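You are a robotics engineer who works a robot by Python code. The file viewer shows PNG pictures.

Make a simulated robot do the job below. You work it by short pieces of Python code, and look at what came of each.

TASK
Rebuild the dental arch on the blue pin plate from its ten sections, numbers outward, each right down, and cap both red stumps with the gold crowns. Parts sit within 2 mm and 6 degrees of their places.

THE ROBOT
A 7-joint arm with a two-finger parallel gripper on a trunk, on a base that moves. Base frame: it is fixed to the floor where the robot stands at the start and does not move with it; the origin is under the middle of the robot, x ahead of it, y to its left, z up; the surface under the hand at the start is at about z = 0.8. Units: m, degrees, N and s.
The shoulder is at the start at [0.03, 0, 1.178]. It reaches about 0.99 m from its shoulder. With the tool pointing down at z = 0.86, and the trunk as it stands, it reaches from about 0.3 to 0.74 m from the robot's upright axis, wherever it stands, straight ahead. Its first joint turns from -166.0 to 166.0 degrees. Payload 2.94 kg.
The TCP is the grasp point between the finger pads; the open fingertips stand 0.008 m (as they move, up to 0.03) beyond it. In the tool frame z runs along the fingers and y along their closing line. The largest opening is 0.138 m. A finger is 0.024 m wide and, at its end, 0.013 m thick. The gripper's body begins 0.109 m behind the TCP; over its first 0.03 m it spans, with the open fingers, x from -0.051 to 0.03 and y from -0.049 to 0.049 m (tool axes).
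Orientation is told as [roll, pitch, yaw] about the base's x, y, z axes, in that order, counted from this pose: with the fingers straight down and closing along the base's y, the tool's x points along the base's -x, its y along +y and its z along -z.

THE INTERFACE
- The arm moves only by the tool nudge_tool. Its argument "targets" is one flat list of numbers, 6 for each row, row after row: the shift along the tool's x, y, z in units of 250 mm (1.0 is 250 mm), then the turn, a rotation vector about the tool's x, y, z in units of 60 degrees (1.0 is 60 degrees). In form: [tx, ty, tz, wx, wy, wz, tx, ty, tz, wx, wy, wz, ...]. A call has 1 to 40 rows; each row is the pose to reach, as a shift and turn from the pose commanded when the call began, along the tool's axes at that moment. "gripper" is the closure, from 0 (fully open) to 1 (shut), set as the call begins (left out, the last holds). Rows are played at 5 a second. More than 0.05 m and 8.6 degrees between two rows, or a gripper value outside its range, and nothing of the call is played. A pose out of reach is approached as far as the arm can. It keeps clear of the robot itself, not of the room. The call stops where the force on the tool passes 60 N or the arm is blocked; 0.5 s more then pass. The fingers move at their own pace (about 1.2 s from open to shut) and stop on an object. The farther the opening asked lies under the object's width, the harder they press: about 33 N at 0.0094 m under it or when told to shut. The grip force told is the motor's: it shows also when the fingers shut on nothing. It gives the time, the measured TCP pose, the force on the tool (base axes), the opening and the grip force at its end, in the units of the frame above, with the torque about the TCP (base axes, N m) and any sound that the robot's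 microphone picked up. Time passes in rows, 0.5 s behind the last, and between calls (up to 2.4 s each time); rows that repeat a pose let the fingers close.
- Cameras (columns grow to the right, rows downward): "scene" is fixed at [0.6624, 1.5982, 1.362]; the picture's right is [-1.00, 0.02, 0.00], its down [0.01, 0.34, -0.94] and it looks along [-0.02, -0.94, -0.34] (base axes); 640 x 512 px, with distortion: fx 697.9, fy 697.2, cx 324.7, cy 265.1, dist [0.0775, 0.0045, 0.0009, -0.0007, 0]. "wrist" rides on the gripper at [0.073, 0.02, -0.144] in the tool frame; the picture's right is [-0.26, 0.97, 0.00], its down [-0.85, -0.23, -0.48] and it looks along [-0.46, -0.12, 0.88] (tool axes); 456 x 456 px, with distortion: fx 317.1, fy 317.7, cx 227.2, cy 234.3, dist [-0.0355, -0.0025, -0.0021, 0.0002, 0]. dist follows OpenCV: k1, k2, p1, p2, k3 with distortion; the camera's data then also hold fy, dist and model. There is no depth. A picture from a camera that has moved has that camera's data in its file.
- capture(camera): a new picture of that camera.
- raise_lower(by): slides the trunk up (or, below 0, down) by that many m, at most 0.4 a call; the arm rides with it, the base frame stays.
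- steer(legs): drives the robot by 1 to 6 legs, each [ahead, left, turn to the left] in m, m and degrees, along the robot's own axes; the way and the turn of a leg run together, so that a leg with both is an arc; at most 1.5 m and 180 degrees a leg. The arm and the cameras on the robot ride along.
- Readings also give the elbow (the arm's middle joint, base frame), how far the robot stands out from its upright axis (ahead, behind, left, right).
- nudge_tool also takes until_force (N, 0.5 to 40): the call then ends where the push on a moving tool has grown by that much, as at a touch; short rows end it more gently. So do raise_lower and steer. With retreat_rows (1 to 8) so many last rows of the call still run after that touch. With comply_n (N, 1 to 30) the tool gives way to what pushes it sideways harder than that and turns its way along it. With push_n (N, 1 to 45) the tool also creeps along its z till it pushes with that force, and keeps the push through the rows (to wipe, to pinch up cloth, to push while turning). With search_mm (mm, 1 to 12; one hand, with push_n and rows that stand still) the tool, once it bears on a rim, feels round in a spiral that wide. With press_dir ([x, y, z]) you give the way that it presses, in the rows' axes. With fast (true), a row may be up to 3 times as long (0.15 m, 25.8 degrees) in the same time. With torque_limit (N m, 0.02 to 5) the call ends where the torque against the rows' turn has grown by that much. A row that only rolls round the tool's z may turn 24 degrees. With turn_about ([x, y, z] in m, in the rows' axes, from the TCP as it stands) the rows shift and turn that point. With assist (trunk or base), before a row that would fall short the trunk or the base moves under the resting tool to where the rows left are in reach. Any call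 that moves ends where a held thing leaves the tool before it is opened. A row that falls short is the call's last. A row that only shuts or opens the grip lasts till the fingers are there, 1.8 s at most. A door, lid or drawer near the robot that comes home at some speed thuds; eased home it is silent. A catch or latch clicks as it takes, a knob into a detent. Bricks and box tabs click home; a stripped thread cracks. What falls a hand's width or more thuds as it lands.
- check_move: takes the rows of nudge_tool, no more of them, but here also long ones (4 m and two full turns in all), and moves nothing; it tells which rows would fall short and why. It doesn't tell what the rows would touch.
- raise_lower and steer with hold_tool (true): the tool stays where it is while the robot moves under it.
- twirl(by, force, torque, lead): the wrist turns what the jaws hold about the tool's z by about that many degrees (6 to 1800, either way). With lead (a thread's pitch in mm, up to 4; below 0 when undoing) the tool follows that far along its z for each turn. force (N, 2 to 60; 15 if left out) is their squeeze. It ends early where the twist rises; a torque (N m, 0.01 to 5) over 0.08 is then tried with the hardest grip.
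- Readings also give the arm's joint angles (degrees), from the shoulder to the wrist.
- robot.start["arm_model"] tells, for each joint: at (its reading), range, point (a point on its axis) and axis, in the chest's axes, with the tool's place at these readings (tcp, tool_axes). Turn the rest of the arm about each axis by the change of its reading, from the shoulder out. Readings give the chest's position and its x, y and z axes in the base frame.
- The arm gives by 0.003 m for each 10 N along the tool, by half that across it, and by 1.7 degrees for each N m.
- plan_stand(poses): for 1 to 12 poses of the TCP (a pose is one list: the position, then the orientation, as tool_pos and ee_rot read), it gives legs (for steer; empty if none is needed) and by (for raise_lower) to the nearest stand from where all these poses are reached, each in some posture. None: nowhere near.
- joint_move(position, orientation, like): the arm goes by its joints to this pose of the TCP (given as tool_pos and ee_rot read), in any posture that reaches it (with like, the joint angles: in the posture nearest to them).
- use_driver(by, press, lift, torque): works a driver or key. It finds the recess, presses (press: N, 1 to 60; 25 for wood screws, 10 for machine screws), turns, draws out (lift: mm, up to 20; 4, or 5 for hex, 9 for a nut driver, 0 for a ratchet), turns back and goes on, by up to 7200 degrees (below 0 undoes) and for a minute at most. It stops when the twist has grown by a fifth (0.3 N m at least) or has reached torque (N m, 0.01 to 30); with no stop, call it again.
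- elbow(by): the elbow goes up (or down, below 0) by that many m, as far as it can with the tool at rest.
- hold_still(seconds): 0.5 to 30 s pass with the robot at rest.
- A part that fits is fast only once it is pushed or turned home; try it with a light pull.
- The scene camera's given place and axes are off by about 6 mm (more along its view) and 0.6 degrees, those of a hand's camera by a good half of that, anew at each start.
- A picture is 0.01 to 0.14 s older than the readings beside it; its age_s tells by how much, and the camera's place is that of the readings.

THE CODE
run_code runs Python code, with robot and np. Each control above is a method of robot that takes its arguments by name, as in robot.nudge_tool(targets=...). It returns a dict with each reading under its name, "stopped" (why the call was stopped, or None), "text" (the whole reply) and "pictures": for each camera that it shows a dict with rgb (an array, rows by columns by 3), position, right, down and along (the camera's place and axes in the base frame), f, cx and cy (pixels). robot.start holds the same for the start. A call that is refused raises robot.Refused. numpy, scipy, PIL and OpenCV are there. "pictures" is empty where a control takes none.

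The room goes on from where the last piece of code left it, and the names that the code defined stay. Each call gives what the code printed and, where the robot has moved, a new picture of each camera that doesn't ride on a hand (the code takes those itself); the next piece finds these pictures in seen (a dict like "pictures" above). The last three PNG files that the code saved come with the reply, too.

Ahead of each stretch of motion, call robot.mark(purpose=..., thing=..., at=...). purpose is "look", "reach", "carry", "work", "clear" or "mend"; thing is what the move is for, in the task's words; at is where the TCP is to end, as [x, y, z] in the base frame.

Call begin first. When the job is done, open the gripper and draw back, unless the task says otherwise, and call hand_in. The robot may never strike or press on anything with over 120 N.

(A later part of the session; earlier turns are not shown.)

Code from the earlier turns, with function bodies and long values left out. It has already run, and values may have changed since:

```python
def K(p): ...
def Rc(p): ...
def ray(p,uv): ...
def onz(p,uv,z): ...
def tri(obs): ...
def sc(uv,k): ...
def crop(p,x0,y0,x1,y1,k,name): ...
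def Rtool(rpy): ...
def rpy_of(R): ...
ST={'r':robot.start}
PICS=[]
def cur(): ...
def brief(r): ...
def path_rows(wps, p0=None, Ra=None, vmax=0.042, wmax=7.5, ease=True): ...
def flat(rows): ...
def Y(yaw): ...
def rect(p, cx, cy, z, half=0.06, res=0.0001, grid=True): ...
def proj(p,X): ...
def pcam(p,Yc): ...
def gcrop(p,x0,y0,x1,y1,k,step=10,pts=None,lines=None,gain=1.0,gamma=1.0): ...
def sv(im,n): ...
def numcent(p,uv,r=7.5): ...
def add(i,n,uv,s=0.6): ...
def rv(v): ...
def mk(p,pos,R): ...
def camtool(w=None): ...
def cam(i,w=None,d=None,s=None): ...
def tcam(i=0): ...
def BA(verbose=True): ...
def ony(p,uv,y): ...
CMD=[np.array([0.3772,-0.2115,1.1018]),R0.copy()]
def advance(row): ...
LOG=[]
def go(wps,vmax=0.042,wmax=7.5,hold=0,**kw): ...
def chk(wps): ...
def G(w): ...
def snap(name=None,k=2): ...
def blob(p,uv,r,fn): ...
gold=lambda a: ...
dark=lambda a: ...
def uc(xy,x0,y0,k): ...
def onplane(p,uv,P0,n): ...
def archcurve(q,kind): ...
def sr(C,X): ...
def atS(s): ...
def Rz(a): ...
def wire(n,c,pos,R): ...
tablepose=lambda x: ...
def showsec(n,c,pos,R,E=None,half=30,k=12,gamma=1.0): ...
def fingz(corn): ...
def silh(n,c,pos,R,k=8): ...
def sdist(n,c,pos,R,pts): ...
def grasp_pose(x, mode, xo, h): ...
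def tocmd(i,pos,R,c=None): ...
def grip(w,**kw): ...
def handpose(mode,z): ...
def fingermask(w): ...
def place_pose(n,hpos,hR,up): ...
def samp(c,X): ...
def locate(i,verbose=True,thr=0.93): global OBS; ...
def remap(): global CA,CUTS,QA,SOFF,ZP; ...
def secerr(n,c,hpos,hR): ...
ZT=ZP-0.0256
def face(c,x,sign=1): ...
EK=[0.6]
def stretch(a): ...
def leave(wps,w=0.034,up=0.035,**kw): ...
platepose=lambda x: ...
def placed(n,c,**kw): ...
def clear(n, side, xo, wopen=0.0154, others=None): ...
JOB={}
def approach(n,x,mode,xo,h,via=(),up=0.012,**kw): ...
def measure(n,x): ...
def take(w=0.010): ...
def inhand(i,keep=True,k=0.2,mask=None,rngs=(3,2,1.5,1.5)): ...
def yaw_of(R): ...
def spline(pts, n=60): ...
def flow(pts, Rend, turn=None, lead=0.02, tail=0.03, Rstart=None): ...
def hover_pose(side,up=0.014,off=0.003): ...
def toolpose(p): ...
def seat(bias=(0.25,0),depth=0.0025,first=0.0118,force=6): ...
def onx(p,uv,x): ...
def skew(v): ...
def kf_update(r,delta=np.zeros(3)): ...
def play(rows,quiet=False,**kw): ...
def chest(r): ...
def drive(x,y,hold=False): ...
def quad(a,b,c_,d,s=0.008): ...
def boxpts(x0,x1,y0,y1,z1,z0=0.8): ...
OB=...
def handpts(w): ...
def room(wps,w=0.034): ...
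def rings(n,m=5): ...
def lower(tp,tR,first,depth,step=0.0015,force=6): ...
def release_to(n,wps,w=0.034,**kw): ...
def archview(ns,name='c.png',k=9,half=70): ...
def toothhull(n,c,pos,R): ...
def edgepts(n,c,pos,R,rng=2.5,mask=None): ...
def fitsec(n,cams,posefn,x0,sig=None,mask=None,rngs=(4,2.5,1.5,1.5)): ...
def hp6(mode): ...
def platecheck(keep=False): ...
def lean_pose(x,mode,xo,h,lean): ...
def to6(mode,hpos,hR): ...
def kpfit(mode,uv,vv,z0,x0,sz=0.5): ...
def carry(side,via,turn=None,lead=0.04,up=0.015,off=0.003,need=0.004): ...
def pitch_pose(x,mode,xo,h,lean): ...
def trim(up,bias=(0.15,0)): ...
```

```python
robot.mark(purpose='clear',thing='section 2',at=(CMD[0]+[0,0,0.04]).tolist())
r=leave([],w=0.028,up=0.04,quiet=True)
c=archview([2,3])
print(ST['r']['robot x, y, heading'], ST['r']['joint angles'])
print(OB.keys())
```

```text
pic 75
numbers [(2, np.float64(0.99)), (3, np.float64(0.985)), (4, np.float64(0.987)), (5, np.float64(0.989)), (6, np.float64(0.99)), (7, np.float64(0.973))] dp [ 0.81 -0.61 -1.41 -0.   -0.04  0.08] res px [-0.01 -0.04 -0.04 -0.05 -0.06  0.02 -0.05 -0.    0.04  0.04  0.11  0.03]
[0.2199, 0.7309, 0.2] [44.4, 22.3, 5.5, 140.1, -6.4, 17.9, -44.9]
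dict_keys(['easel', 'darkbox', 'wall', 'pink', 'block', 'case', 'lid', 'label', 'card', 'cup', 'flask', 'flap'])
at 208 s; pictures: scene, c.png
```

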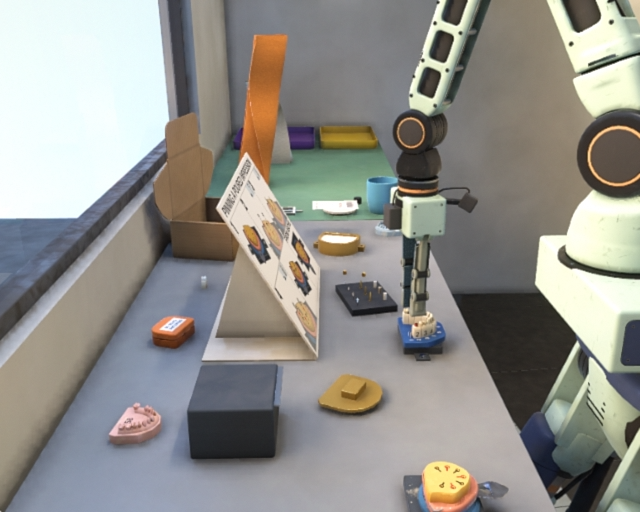

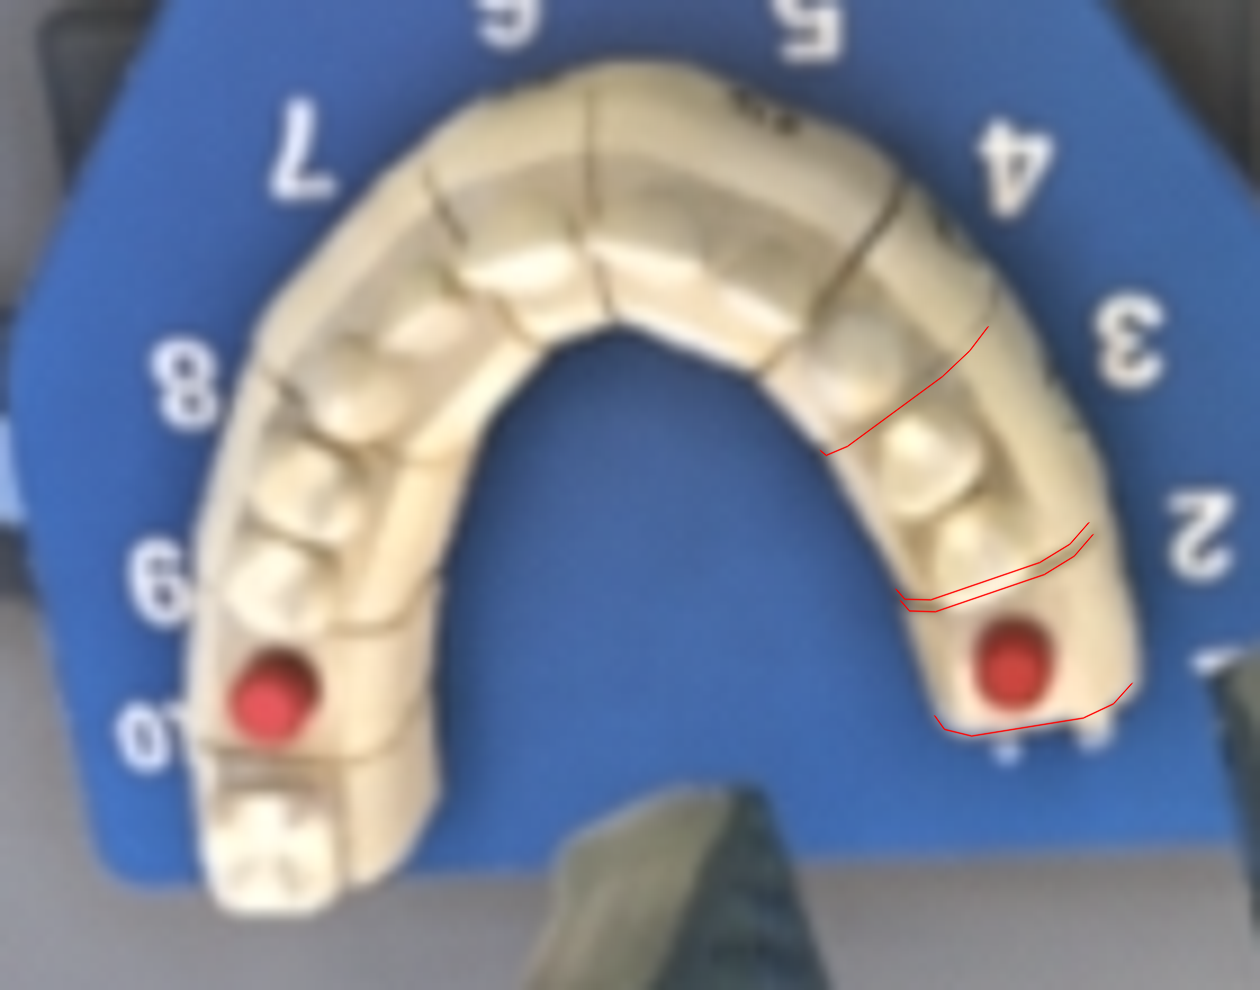

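```python
cs=cam('s')
ims=[robot.capture(camera='scene')['pictures']['scene']['rgb'].astype(np.float32) for _ in range(8)]
cs2=dict(cs); cs2['rgb']=np.mean(ims,0).astype(np.uint8)
a=gcrop(cs2,188,266,220,298,22,step=0)
sv(a,'a.png')
print([ (r['tool_pos'],r['elbow'],r['robot x, y, heading'],r['joint angles']) for r in LOG if r['tool_pos'][0]>0.85][-3:])
print(ST['r']['text'])
print(robot.start['arm_model'])
for k in OB: print(k,OB[k].min(0).round(3),OB[k].max(0).round(3))
# which wrist pictures see section 1?
for i in range(len(PICS)):
    try:
        c=cam(i); X=np.array([0.880,0.235,0.81]); d=(X-np.array(c['position']))@np.array(c['along']); u=proj(c,X)[0]
        if d>0 and (0<u).all() and (u<456).all(): print(i,u.round(),round(d,2),np.round(c['position'],2))
    except Exception as e: print(i,e)
```

```text
[([0.901, 0.6573, 0.8561], [0.597, 0.7415, 1.2799], [0.2199, 0.7309, 0.2], [-4.1, 68.3, -22.5, 56.5, 24.3, 59.1, 99.2]), ([0.9013, 0.6629, 0.8368], [0.5986, 0.7417, 1.2692], [0.2199, 0.7309, 0.2], [-4.4, 70.1, -22.4, 56.5, 24.9, 57.5, 100.8]), ([0.9012, 0.6629, 0.8367], [0.5986, 0.7417, 1.2692], [0.2199, 0.7309, 0.2], [-4.4, 70.1, -22.4, 56.5, 25.0, 57.4, 100.8])]
time_s: 207.8
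tool_pos: [0.4878, 0.5351, 0.9035]
ee_rot: [0.2, 0.0, 11.8]
force: [-0.3, 0.2, -1.1]
wrist_torque: [-0.01, 0.01, -0.01]
gripper_width: 0.028
grasp_force: 0.2
joint angles: [44.4, 22.3, 5.5, 140.1, -6.4, 17.9, -44.9]
elbow: [0.3729, 0.6122, 1.4967]
joints allow a turn about the tool's z of: [290.0, -190.0]
trunk travel left (down, up): [-0.398, 0.056]
robot x, y, heading: [0.2199, 0.7309, 0.2]
stands out: [0.32, 0.283, 0.283, 0.283]
chest position: [0.2196, 0.7278, 1.1769]
chest axes: [[1.0, 0.0025, -0.0001], [-0.0025, 1.0, 0.0001], [0.0001, -0.0001, 1.0]]
{'at': [23.58, 9.17, -8.52, 112.52, 1.59, 58.42, -32.83], 'range': [[-164.0, 164.0], [-84.0, 118.0], [-147.0, 147.0], [2.0, 147.0], [-164.0, 164.0], [-115.0, 115.0], [-172.0, 172.0]], 'point': [[0.03, 0.0, -0.14], [0.03, 0.0, 0.0], [0.0458, -0.0069, 0.1066], [0.1111, -0.041, 0.35], [0.2069, -0.1016, 0.3205], [0.3772, -0.2115, 0.1958], [0.3772, -0.2115, 0.1258]], 'axis': [[0.0, 0.0, -1.0], [0.4001, 0.9165, 0.0], [0.146, -0.0637, 0.9872], [0.5298, 0.8478, -0.0236], [0.7158, -0.4619, -0.5237], [0.5422, 0.8403, 0.0], [-0.0001, 0.0001, -1.0]], 'slides': [False, False, False, False, False, False, False], 'tcp': [0.3772, -0.2115, -0.0762], 'tool_axes': [[-1.0, 0.0001, 0.0001], [0.0001, 1.0, 0.0001], [-0.0001, 0.0001, -1.0]]}
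easel [0.636 0.139 0.8  ] [0.8   0.568 1.064]
darkbox [0.7   0.724 0.8  ] [0.822 0.83  0.868]
wall [ 1.008 -0.3    0.792] [1.052 1.    1.292]
pink [0.871 0.716 0.812] [0.932 0.785 0.824]
block [0.49 0.25 0.8 ] [0.606 0.396 0.83 ]
case [0.865 0.43  0.8  ] [0.94 0.52 0.83]
lid [0.555 0.625 0.8  ] [0.655 0.72  0.825]
label [ 0.533 -0.157  0.874] [ 0.647 -0.08   0.874]
card [ 0.785 -0.155  0.799] [0.975 0.082 0.889]
cup [ 0.37 -0.37  0.8 ] [ 0.49  -0.245  0.91 ]
flask [ 0.53  -0.035  0.8  ] [0.66  0.065 0.845]
flap [ 0.907 -0.228  0.886] [0.99  0.117 1.107]
1 [355. 415.] 0.51 [0.33 0.16 1.12]
20 [177. 450.] 0.49 [0.43 0.53 1.08]
33 [400. 448.] 0.45 [0.43 0.56 1.06]
75 [ 28. 454.] 0.43 [0.42 0.54 1.04]
at 208 s; pictures: a.png
```

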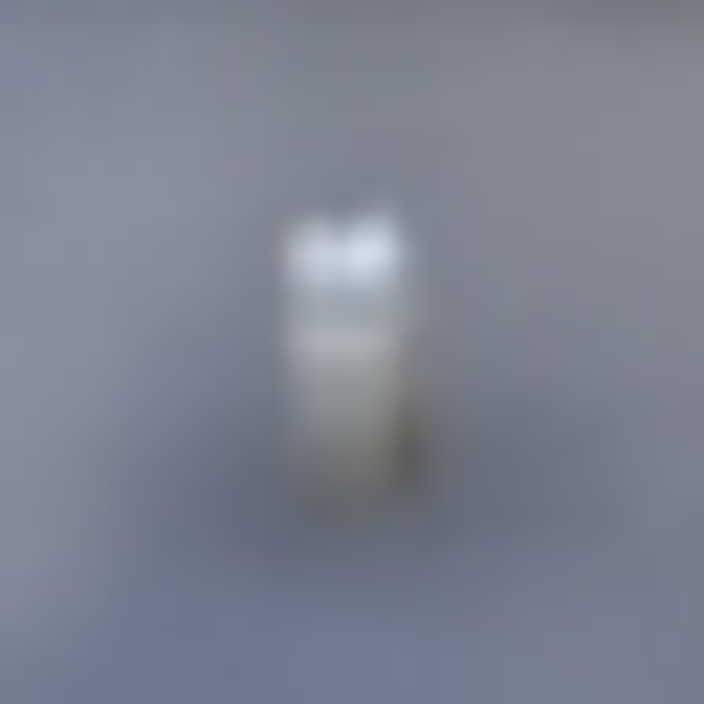

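```python
robot.mark(purpose='reach',thing='section 1',at=[0.872,0.235,0.836])
r=drive(0.21,0.275)
p=snap('b.png')
x=np.array([880.,235.,-93.]); JOB.update(n=1,mode='A',xo=0.008,h=0.006)
gp,gR=grasp_pose(x,'A',0.008,0.006); print(gp,rpy_of(gR))
for turn in (None,):
    t=(x[2]-90)-yaw_of(CMD[1]); print(t)
    wps=flow([CMD[0]+[0.02,0.02,0.10],[0.62,0.16,1.10],[0.78,0.21,1.15],[0.885,0.235,1.12],[0.885,0.235,1.0],[0.88,0.235,0.93]],gR,turn=t,lead=0.03,tail=0.2)
    room(wps,0.034); print(chk(wps)['text'])
```

```text
before update [ 0.8 -1.  -2.4]
{'stopped': None, 'time_s': 212.2, 'tool_pos': [0.4772, 0.0747, 0.9018], 'ee_rot': [0.3, 0.0, 11.8], 'force': [0.1, 0.0, -0.5], 'wrist_torque': [0.05, 0.01, -0.01], 'gripper_width': 0.028, 'grasp_force': 0.1, 'joint angles': [44.5, 22.3, 5.5, 140.1, -6.3, 18.1, -45.0]}
{'robot x, y, heading': [0.2067, 0.2655, 0.1], 'chest position': [0.2095, 0.2676, 1.1775], 'chest axes': [[1.0, 0.0025, 0.0003], [-0.0025, 1.0, 0.0005], [-0.0003, -0.0005, 1.0]], 'elbow': [0.3625, 0.1519, 1.4972]}
pic 76
[0.872  0.2354 0.8362] [  0.   0. 177.]
-194.70644318947575
clearance {'flask': (0.05, 0, [0.48, 0.08, 0.91]), 'easel': (0.039, 17, [0.88, 0.24, 0.93]), 'wall': (0.053, 37, [0.89, 0.24, 1.07])}
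33 rows: every row is in reach
every row is in reach
at 212 s; pictures: scene, b.png
```

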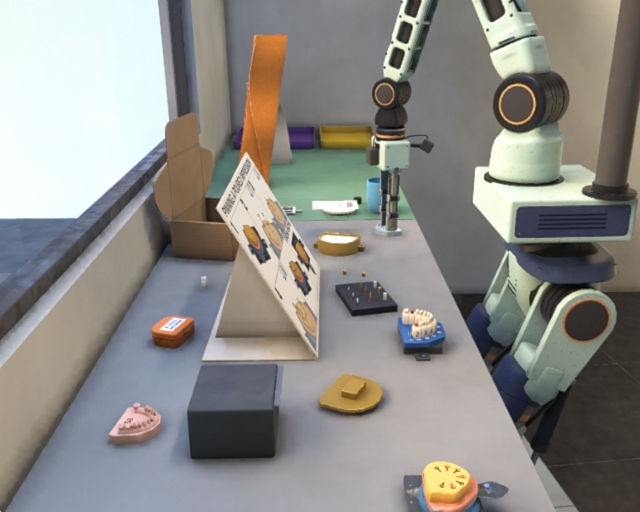

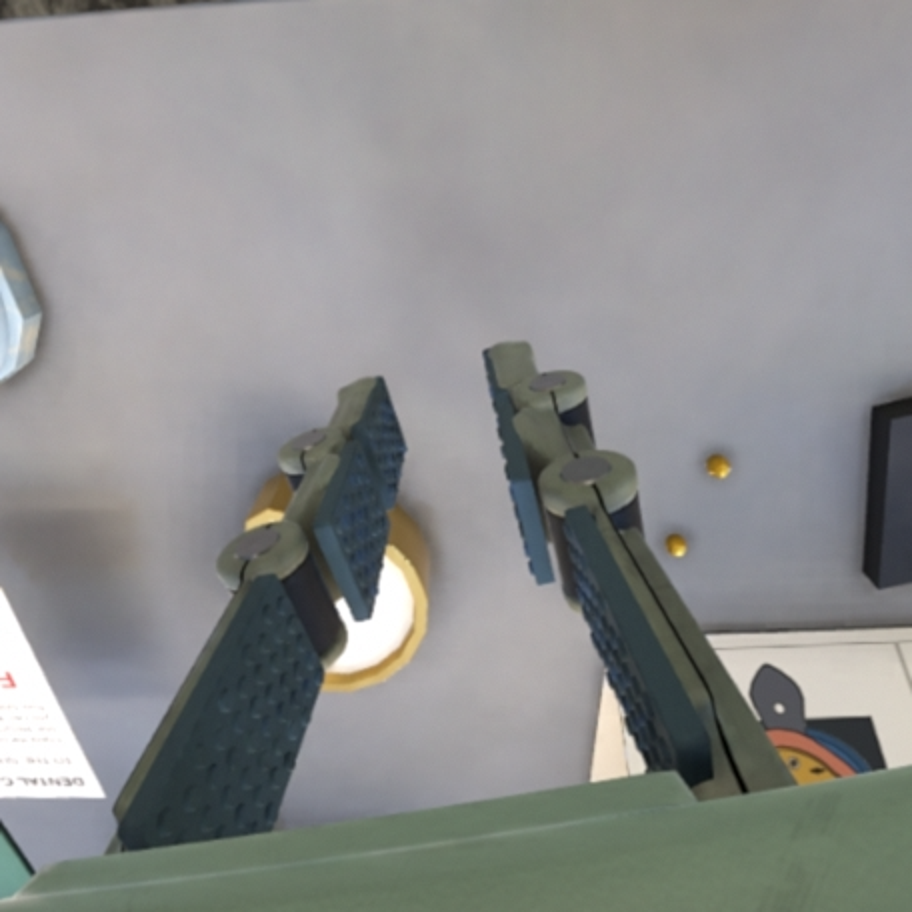

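```python
wps=flow([CMD[0]+[0.02,0.02,0.10],[0.62,0.16,1.10],[0.78,0.21,1.15],[0.885,0.235,1.125],[0.885,0.235,1.0],[0.882,0.235,0.93]],gR,turn=t,lead=0.03,tail=0.2)
if room(wps,0.034)>0.025:
    go(wps,wmax=8.2,gripper=G(0.034)); print(ST['r']['elbow'])
p=snap('b.png'); c=cam(p['id']); u=proj(c,[0.88,0.235,0.81])[0].round().astype(int); print(u)
sv(gcrop(c,u[0]-40,u[1]-40,u[0]+40,u[1]+40,10,step=10,gain=1.5),'a.png')
```

```text
clearance {'flask': (0.05, 0, [0.48, 0.08, 0.91]), 'easel': (0.04, 16, [0.88, 0.24, 0.95]), 'wall': (0.053, 37, [0.89, 0.24, 1.07])}
{'stopped': None, 'time_s': 218.9, 'tool_pos': [0.8806, 0.2351, 0.9308], 'ee_rot': [-0.4, 0.1, 177.2], 'force': [-0.3, -0.2, 0.4], 'wrist_torque': [0.04, -0.06, 0.04], 'gripper_width': 0.034, 'grasp_force': 0.1, 'joint angles': [-7.0, 58.6, -20.2, 62.3, 20.0, 62.1, 169.3]}
["joints allow a turn about the tool's z of: [10.0, -360.0]"]
read-cmd mm [-0.7 -0.2  0.1]
[0.5655, 0.2948, 1.335]
pic 77
[224 159]
at 219 s; pictures: scene, b.png, a.png
```

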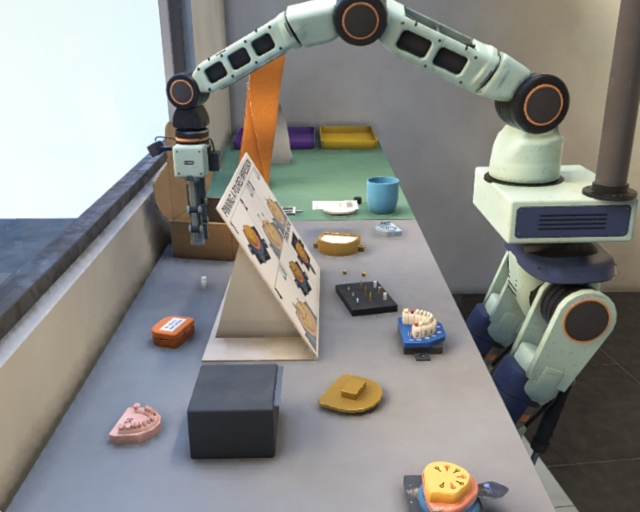

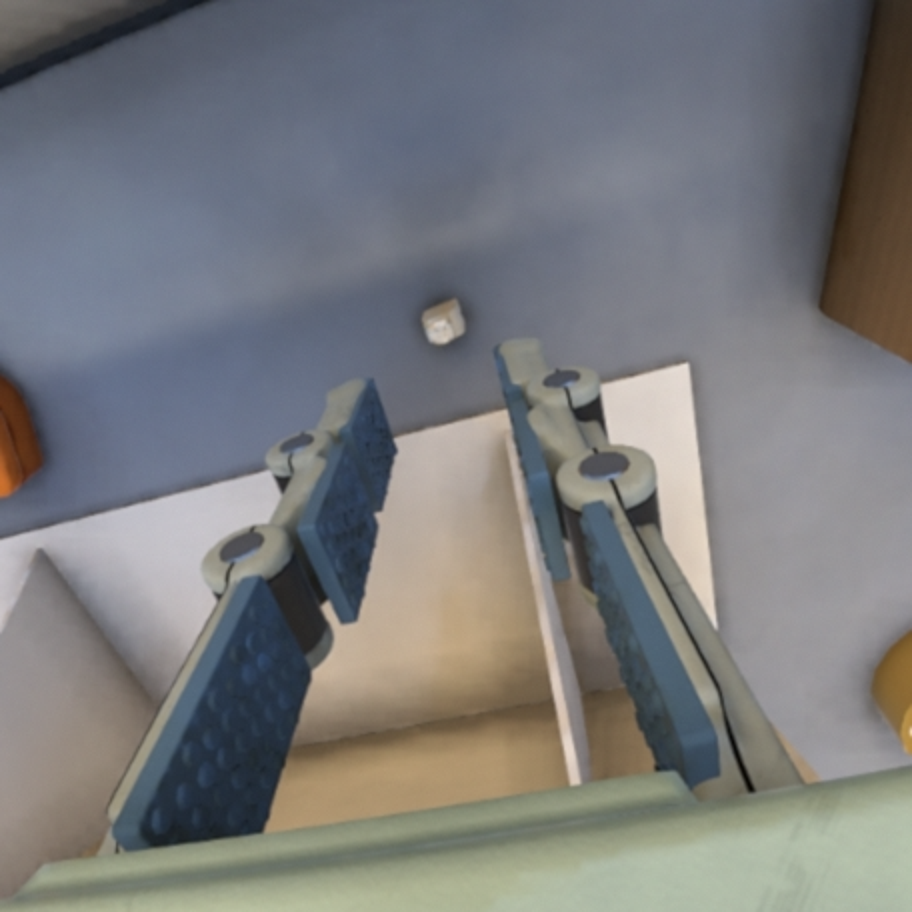

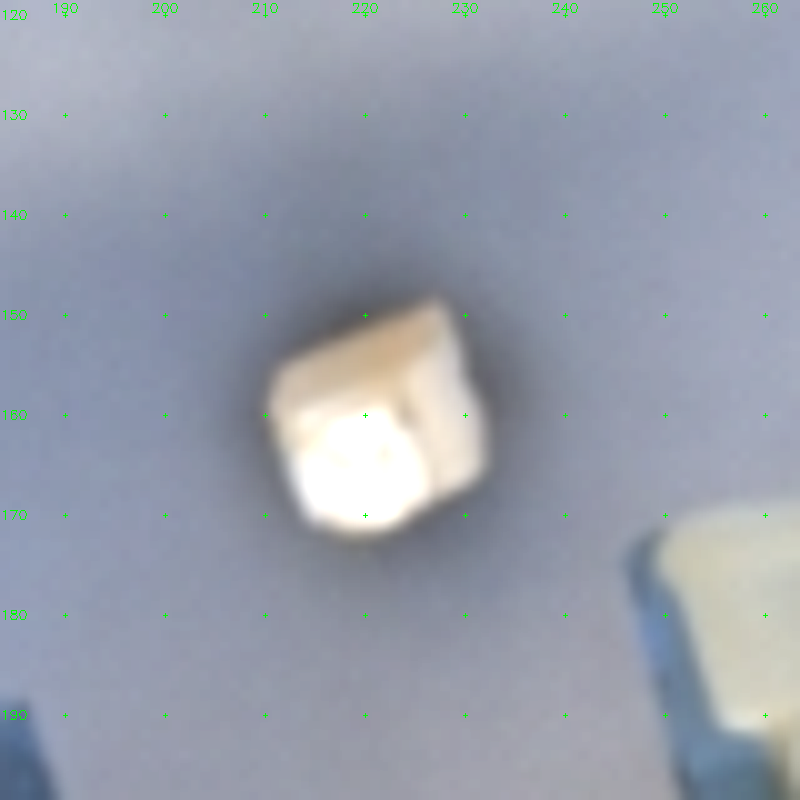

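```python
p=snap(); c=cam(p['id']); EK[0]=0.4; ims=[]
for h in (-88,92):
    x,E=fitsec(1,[c],tablepose,[880,237,h]); ims.append(showsec(1,c,*tablepose(x),E[0],half=24,k=14))
sv(np.vstack(ims),'a.png')
```

```text
pic 78
fit 1 [879.74 238.08 -88.97] grow 0.09 rms 0.24 [48]
fit 1 [879.7  238.21  97.16] grow 0.12 rms 0.33 [43]
at 219 s; pictures: a.png
```

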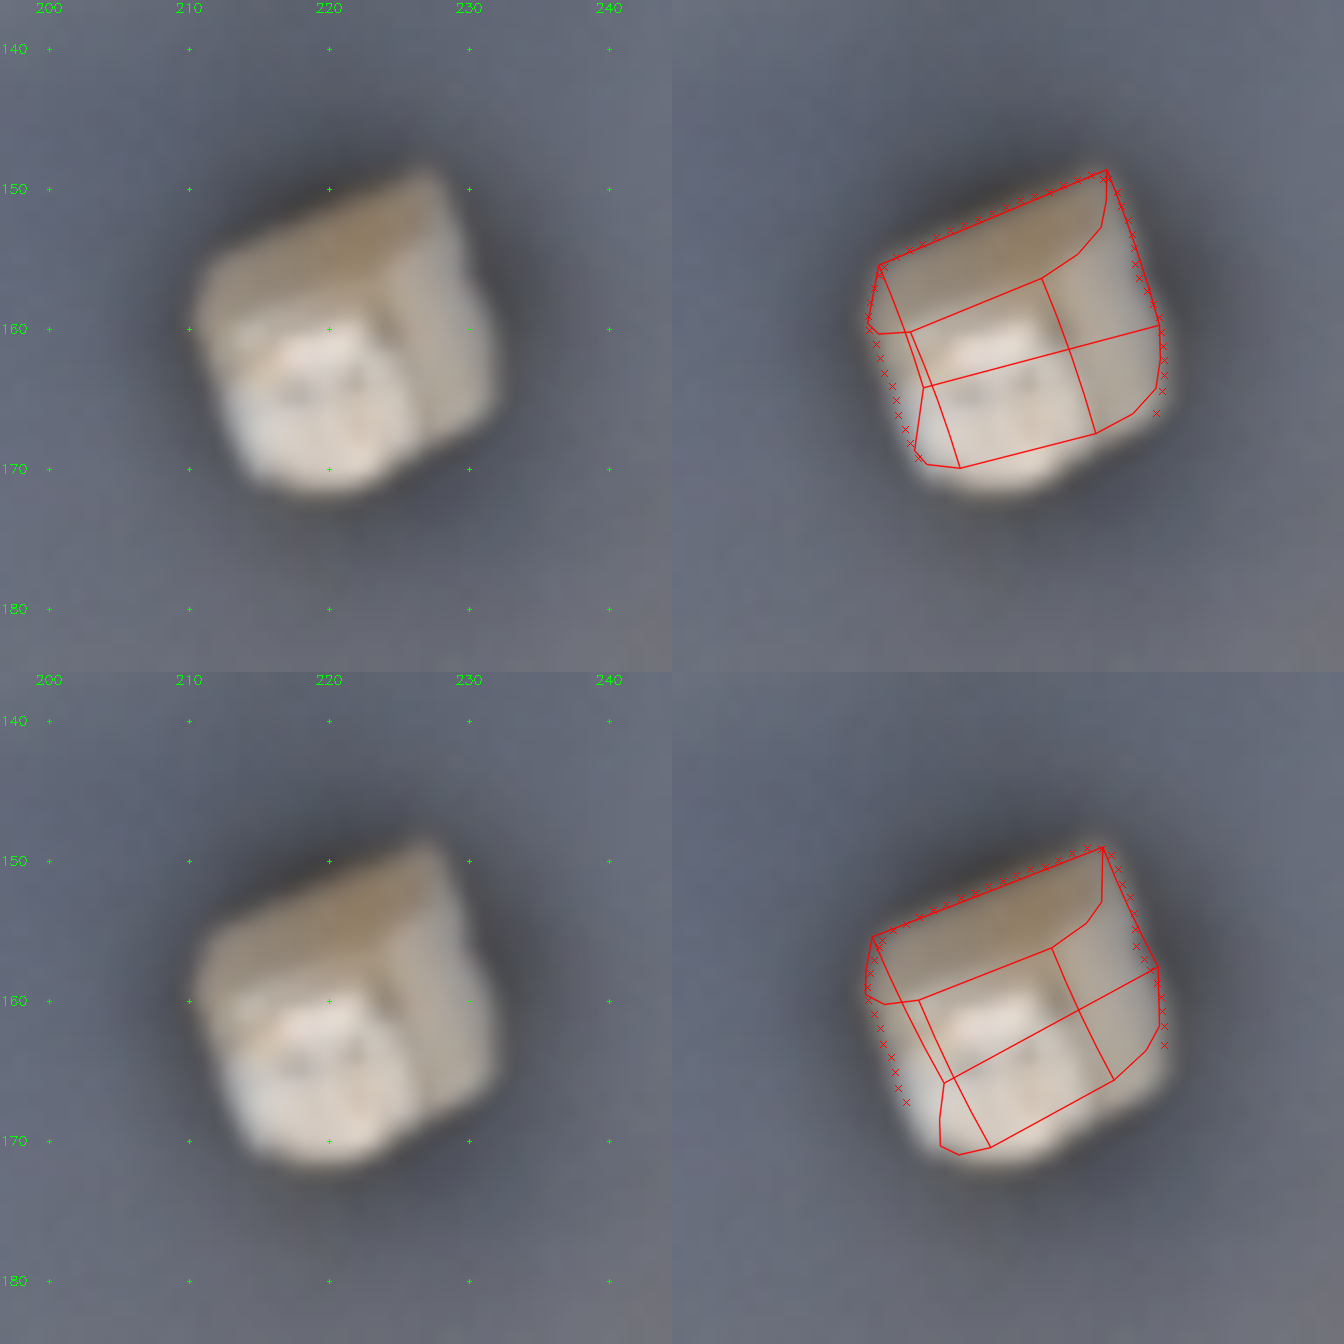

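```python
x=np.array([879.74,238.08,-89.]); JOB.update(x=x,pic=78,xo=0.008)
gp,gR=grasp_pose(x,'A',0.008,0.006)
piv=np.array([x[0]/1000,x[1]/1000,ZT+0.006]); L=rv([6,0,0])  # top of the hand leans to -y
hp_=piv+L@(gp-piv)+[0,-0.010,0.032]; hR=L@gR
print(hR[:,2])
tp,tR=tocmd(78,hp_,hR)
wps=[(tp,tR)]
if room(wps,0.034)>0.015 and 'every row' in chk(wps)['text']:
    go(wps,vmax=0.02); print(ST['r']['elbow'])
    x=measure(1,x)
```

```text
[ 0.      0.1045 -0.9945]
clearance {'easel': (0.03, 12, [0.87, 0.23, 0.87]), 'wall': (0.058, 37, [0.88, 0.23, 0.93]), 'flap': (0.059, 37, [0.87, 0.22, 0.87])}
4 rows: every row is in reach
{'stopped': None, 'time_s': 220.4, 'tool_pos': [0.873, 0.225, 0.8674], 'ee_rot': [-6.1, -0.1, -179.1], 'force': [-0.4, 0.2, 0.2], 'wrist_torque': [-0.01, 0.03, 0.01], 'gripper_width': 0.034, 'grasp_force': 0.1, 'joint angles': [-1.4, 63.1, -15.4, 63.7, 23.7, 57.1, 159.9]}
["joints allow a turn about the tool's z of: [20.0, -360.0]"]
read-cmd mm [ 0.8  0.2 -0.7]
[0.5779, 0.2654, 1.309]
pic 79
fit 1 [879.35 238.89 -88.27] grow 0.40 rms 0.40 [53]
in tool [ 7.17 -6.7  69.55] yaw 0.8
at 220 s; pictures: scene, b.png, a.png
```

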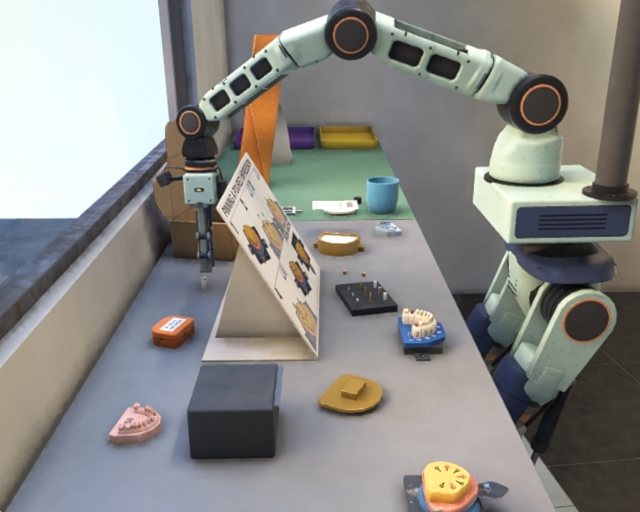

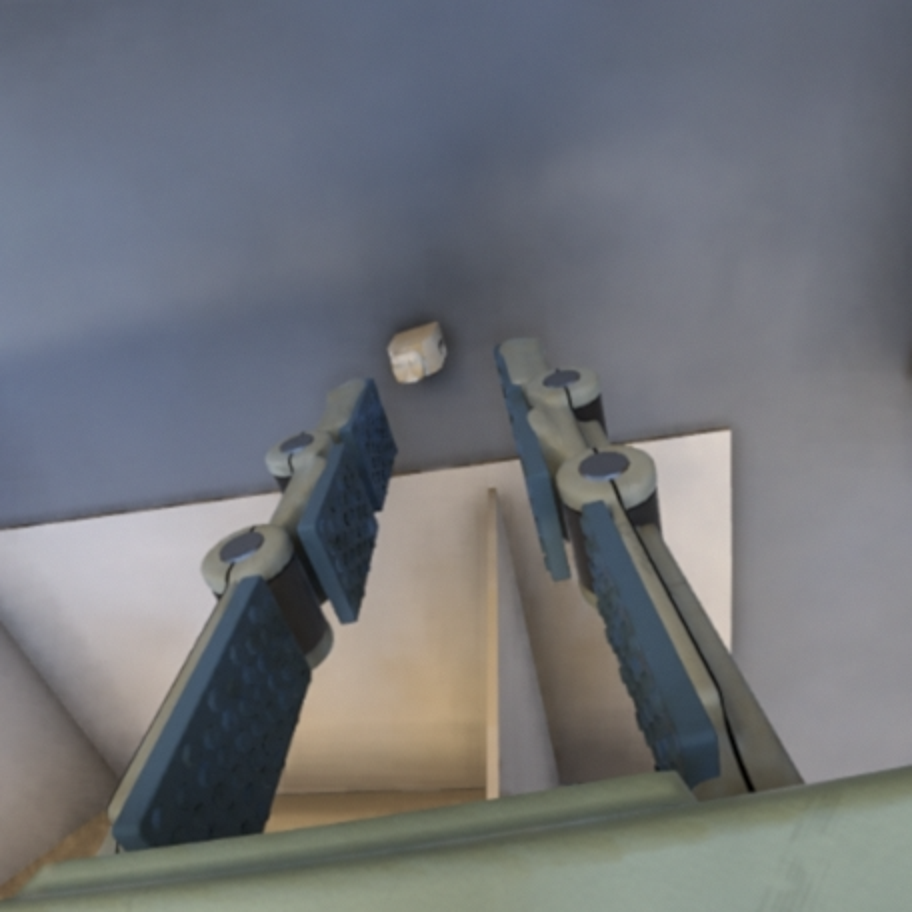

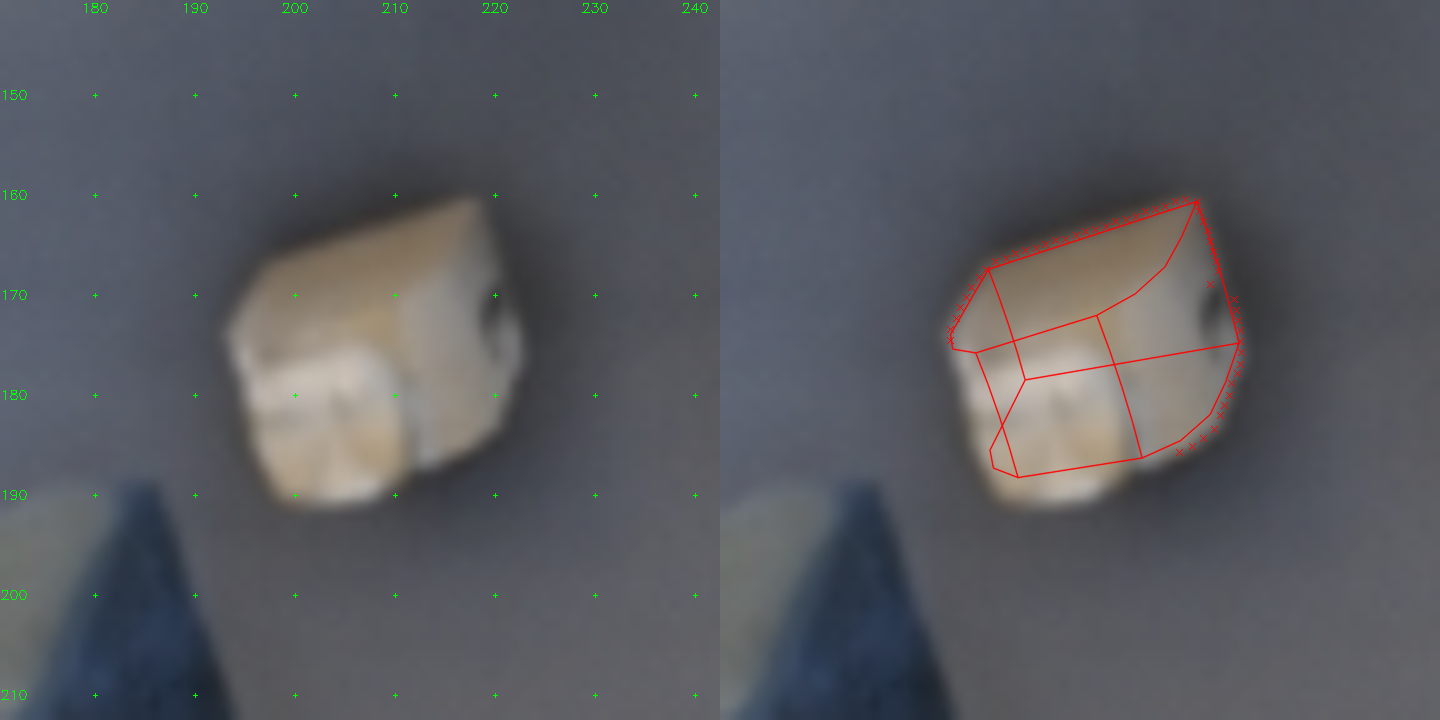

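```python
x=measure(1,x); JOB.update(xo=0.0078)
take(0.010); print(JOB['xh'],ST['r']['elbow'])
```

```text
pic 80
fit 1 [879.38 238.84 -88.79] grow 0.39 rms 0.41 [52]
in tool [ 7.19 -6.65 69.54] yaw 0.28
pic 81
{'stopped': None, 'time_s': 222.7, 'tool_pos': [0.8718, 0.2401, 0.835], 'ee_rot': [0.0, -0.1, -178.9], 'force': [-0.1, -0.4, 1.3], 'wrist_torque': [0.02, -0.01, -0.01], 'gripper_width': 0.0153, 'grasp_force': 16.7, 'joint angles': [-7.0, 65.9, -18.5, 64.5, 21.4, 52.8, 164.8]}
['mean force: [0.08, -0.11, 0.32]', "joints allow a turn about the tool's z of: [20.0, -360.0]"]
read-cmd mm [ 0.2  0.8 -1.1]
pic 82
z in hand 0.036637552757342706
fit 1 [8.33 0.2  0.47] grow 0.10 rms 0.12 [53]
[8.3316 0.2039 0.4675] [0.5801, 0.3007, 1.2938]
at 223 s; pictures: scene, b.png, a.png
```

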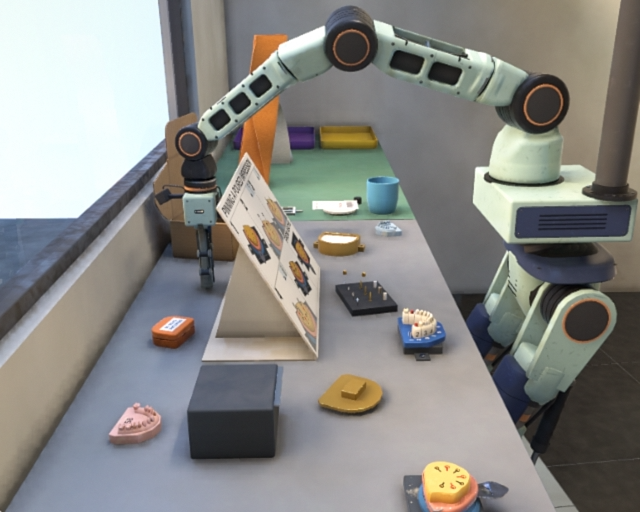

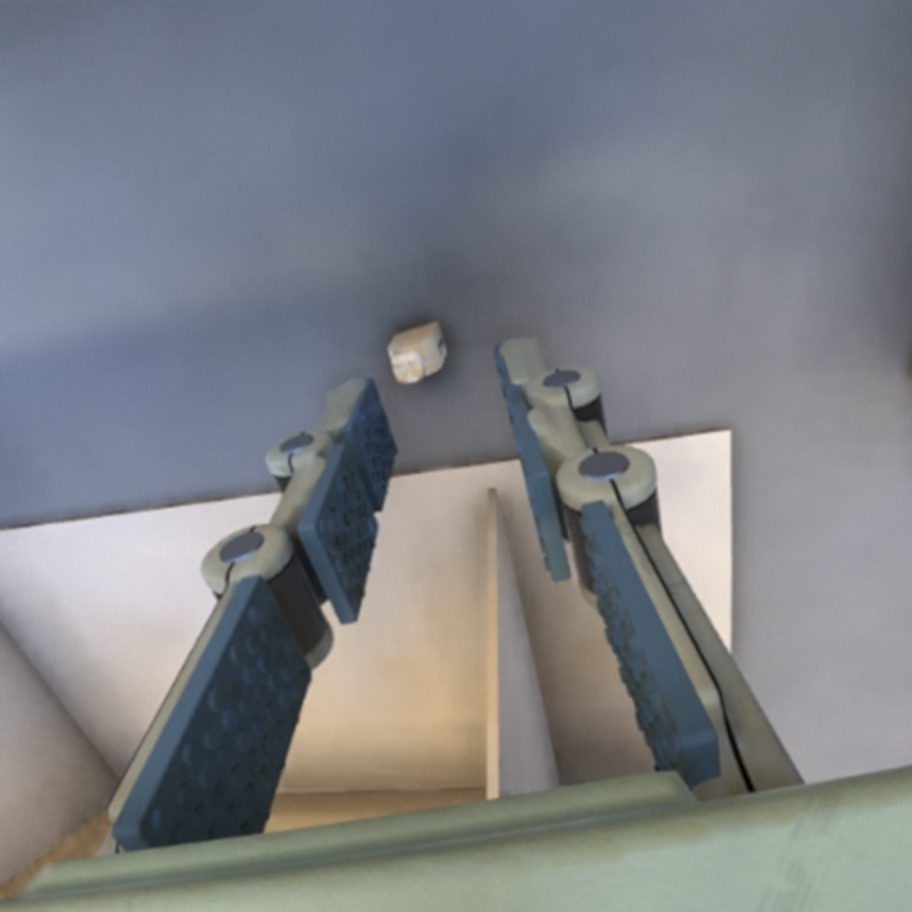

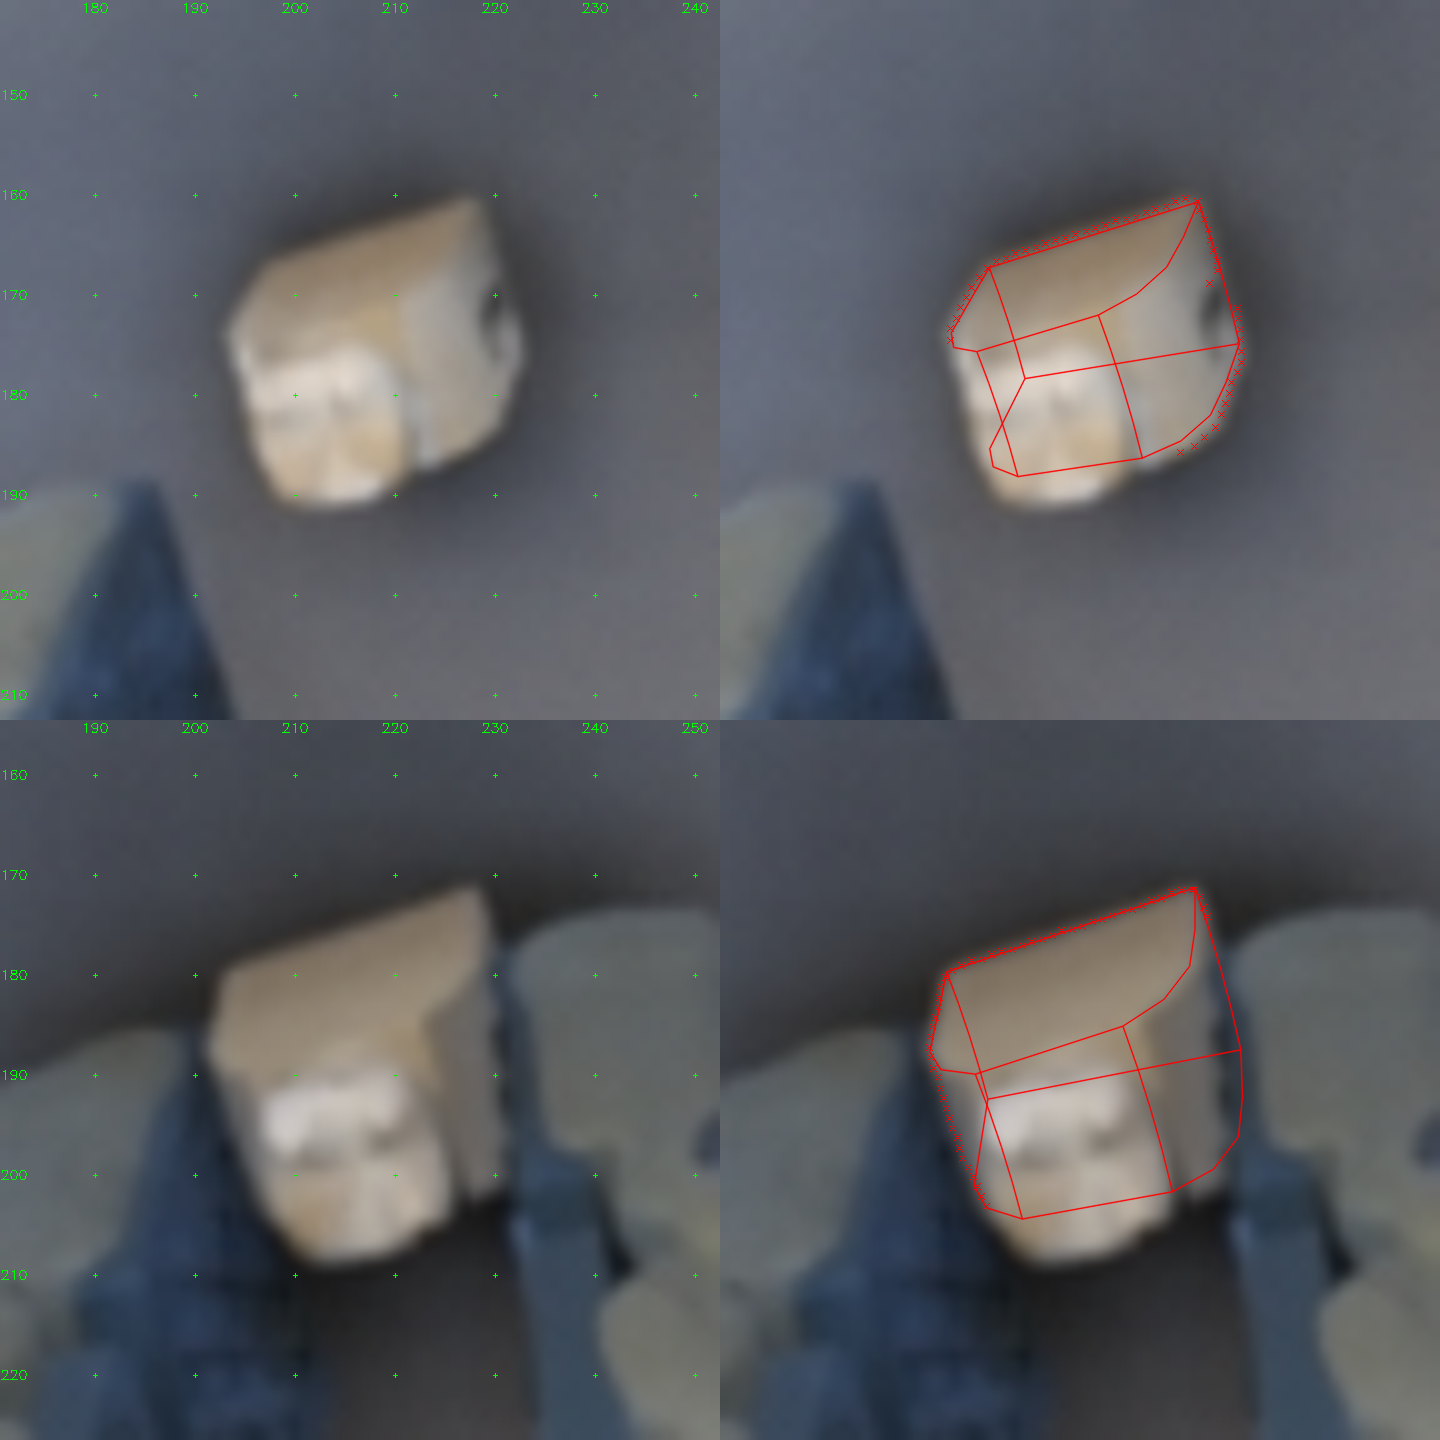

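```python
pp,pR=hover_pose(-1,0.018,0.0025); t=(yaw_of(pR)-yaw_of(CMD[1]))%360; print(t)
carry(-1,[[0.876,0.24,0.90],[0.878,0.245,1.02],[0.868,0.265,1.125],[0.78,0.33,1.16],[0.62,0.45,1.07]],turn=t,lead=0.2,up=0.018,off=0.0025,need=0.02)
```

```text
181.33487038900097
clearance {'easel': (0.03, 12, [0.87, 0.24, 0.88]), 'wall': (0.047, 37, [0.87, 0.24, 0.84])}
32 rows: every row is in reach
{'stopped': None, 'time_s': 229.2, 'tool_pos': [0.4999, 0.5346, 0.8801], 'ee_rot': [0.4, 0.2, 2.5], 'force': [0.6, 0.0, 0.8], 'wrist_torque': [0.03, -0.03, 0.01], 'gripper_width': 0.0153, 'grasp_force': 17.0, 'joint angles': [-34.4, 32.0, 12.2, 127.7, -16.6, 21.6, 57.9]}
["joints allow a turn about the tool's z of: [190.0, -280.0]"]
read-cmd mm [-1.5 -0.5  0. ]
pic 83
numbers [(1, np.float64(0.989)), (2, np.float64(0.99)), (3, np.float64(0.982)), (4, np.float64(0.983)), (5, np.float64(0.981)), (6, np.float64(0.993))] dp [-0.26 -0.55 -0.73 -0.   -0.01  0.02] res px [ 0.   -0.01 -0.   -0.07 -0.03  0.04 -0.03  0.03 -0.03  0.02  0.08 -0.02]
fit 1 [ 8.27  0.25 -0.64] grow 0.11 rms 0.30 [52]
held [8.3316 0.2039 0.4675]
section off (out,along,up) mm [-0.86 -1.26 17.63] deg [ 0.02 -0.13  0.06]
at 229 s; pictures: scene, b.png, a.png
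```

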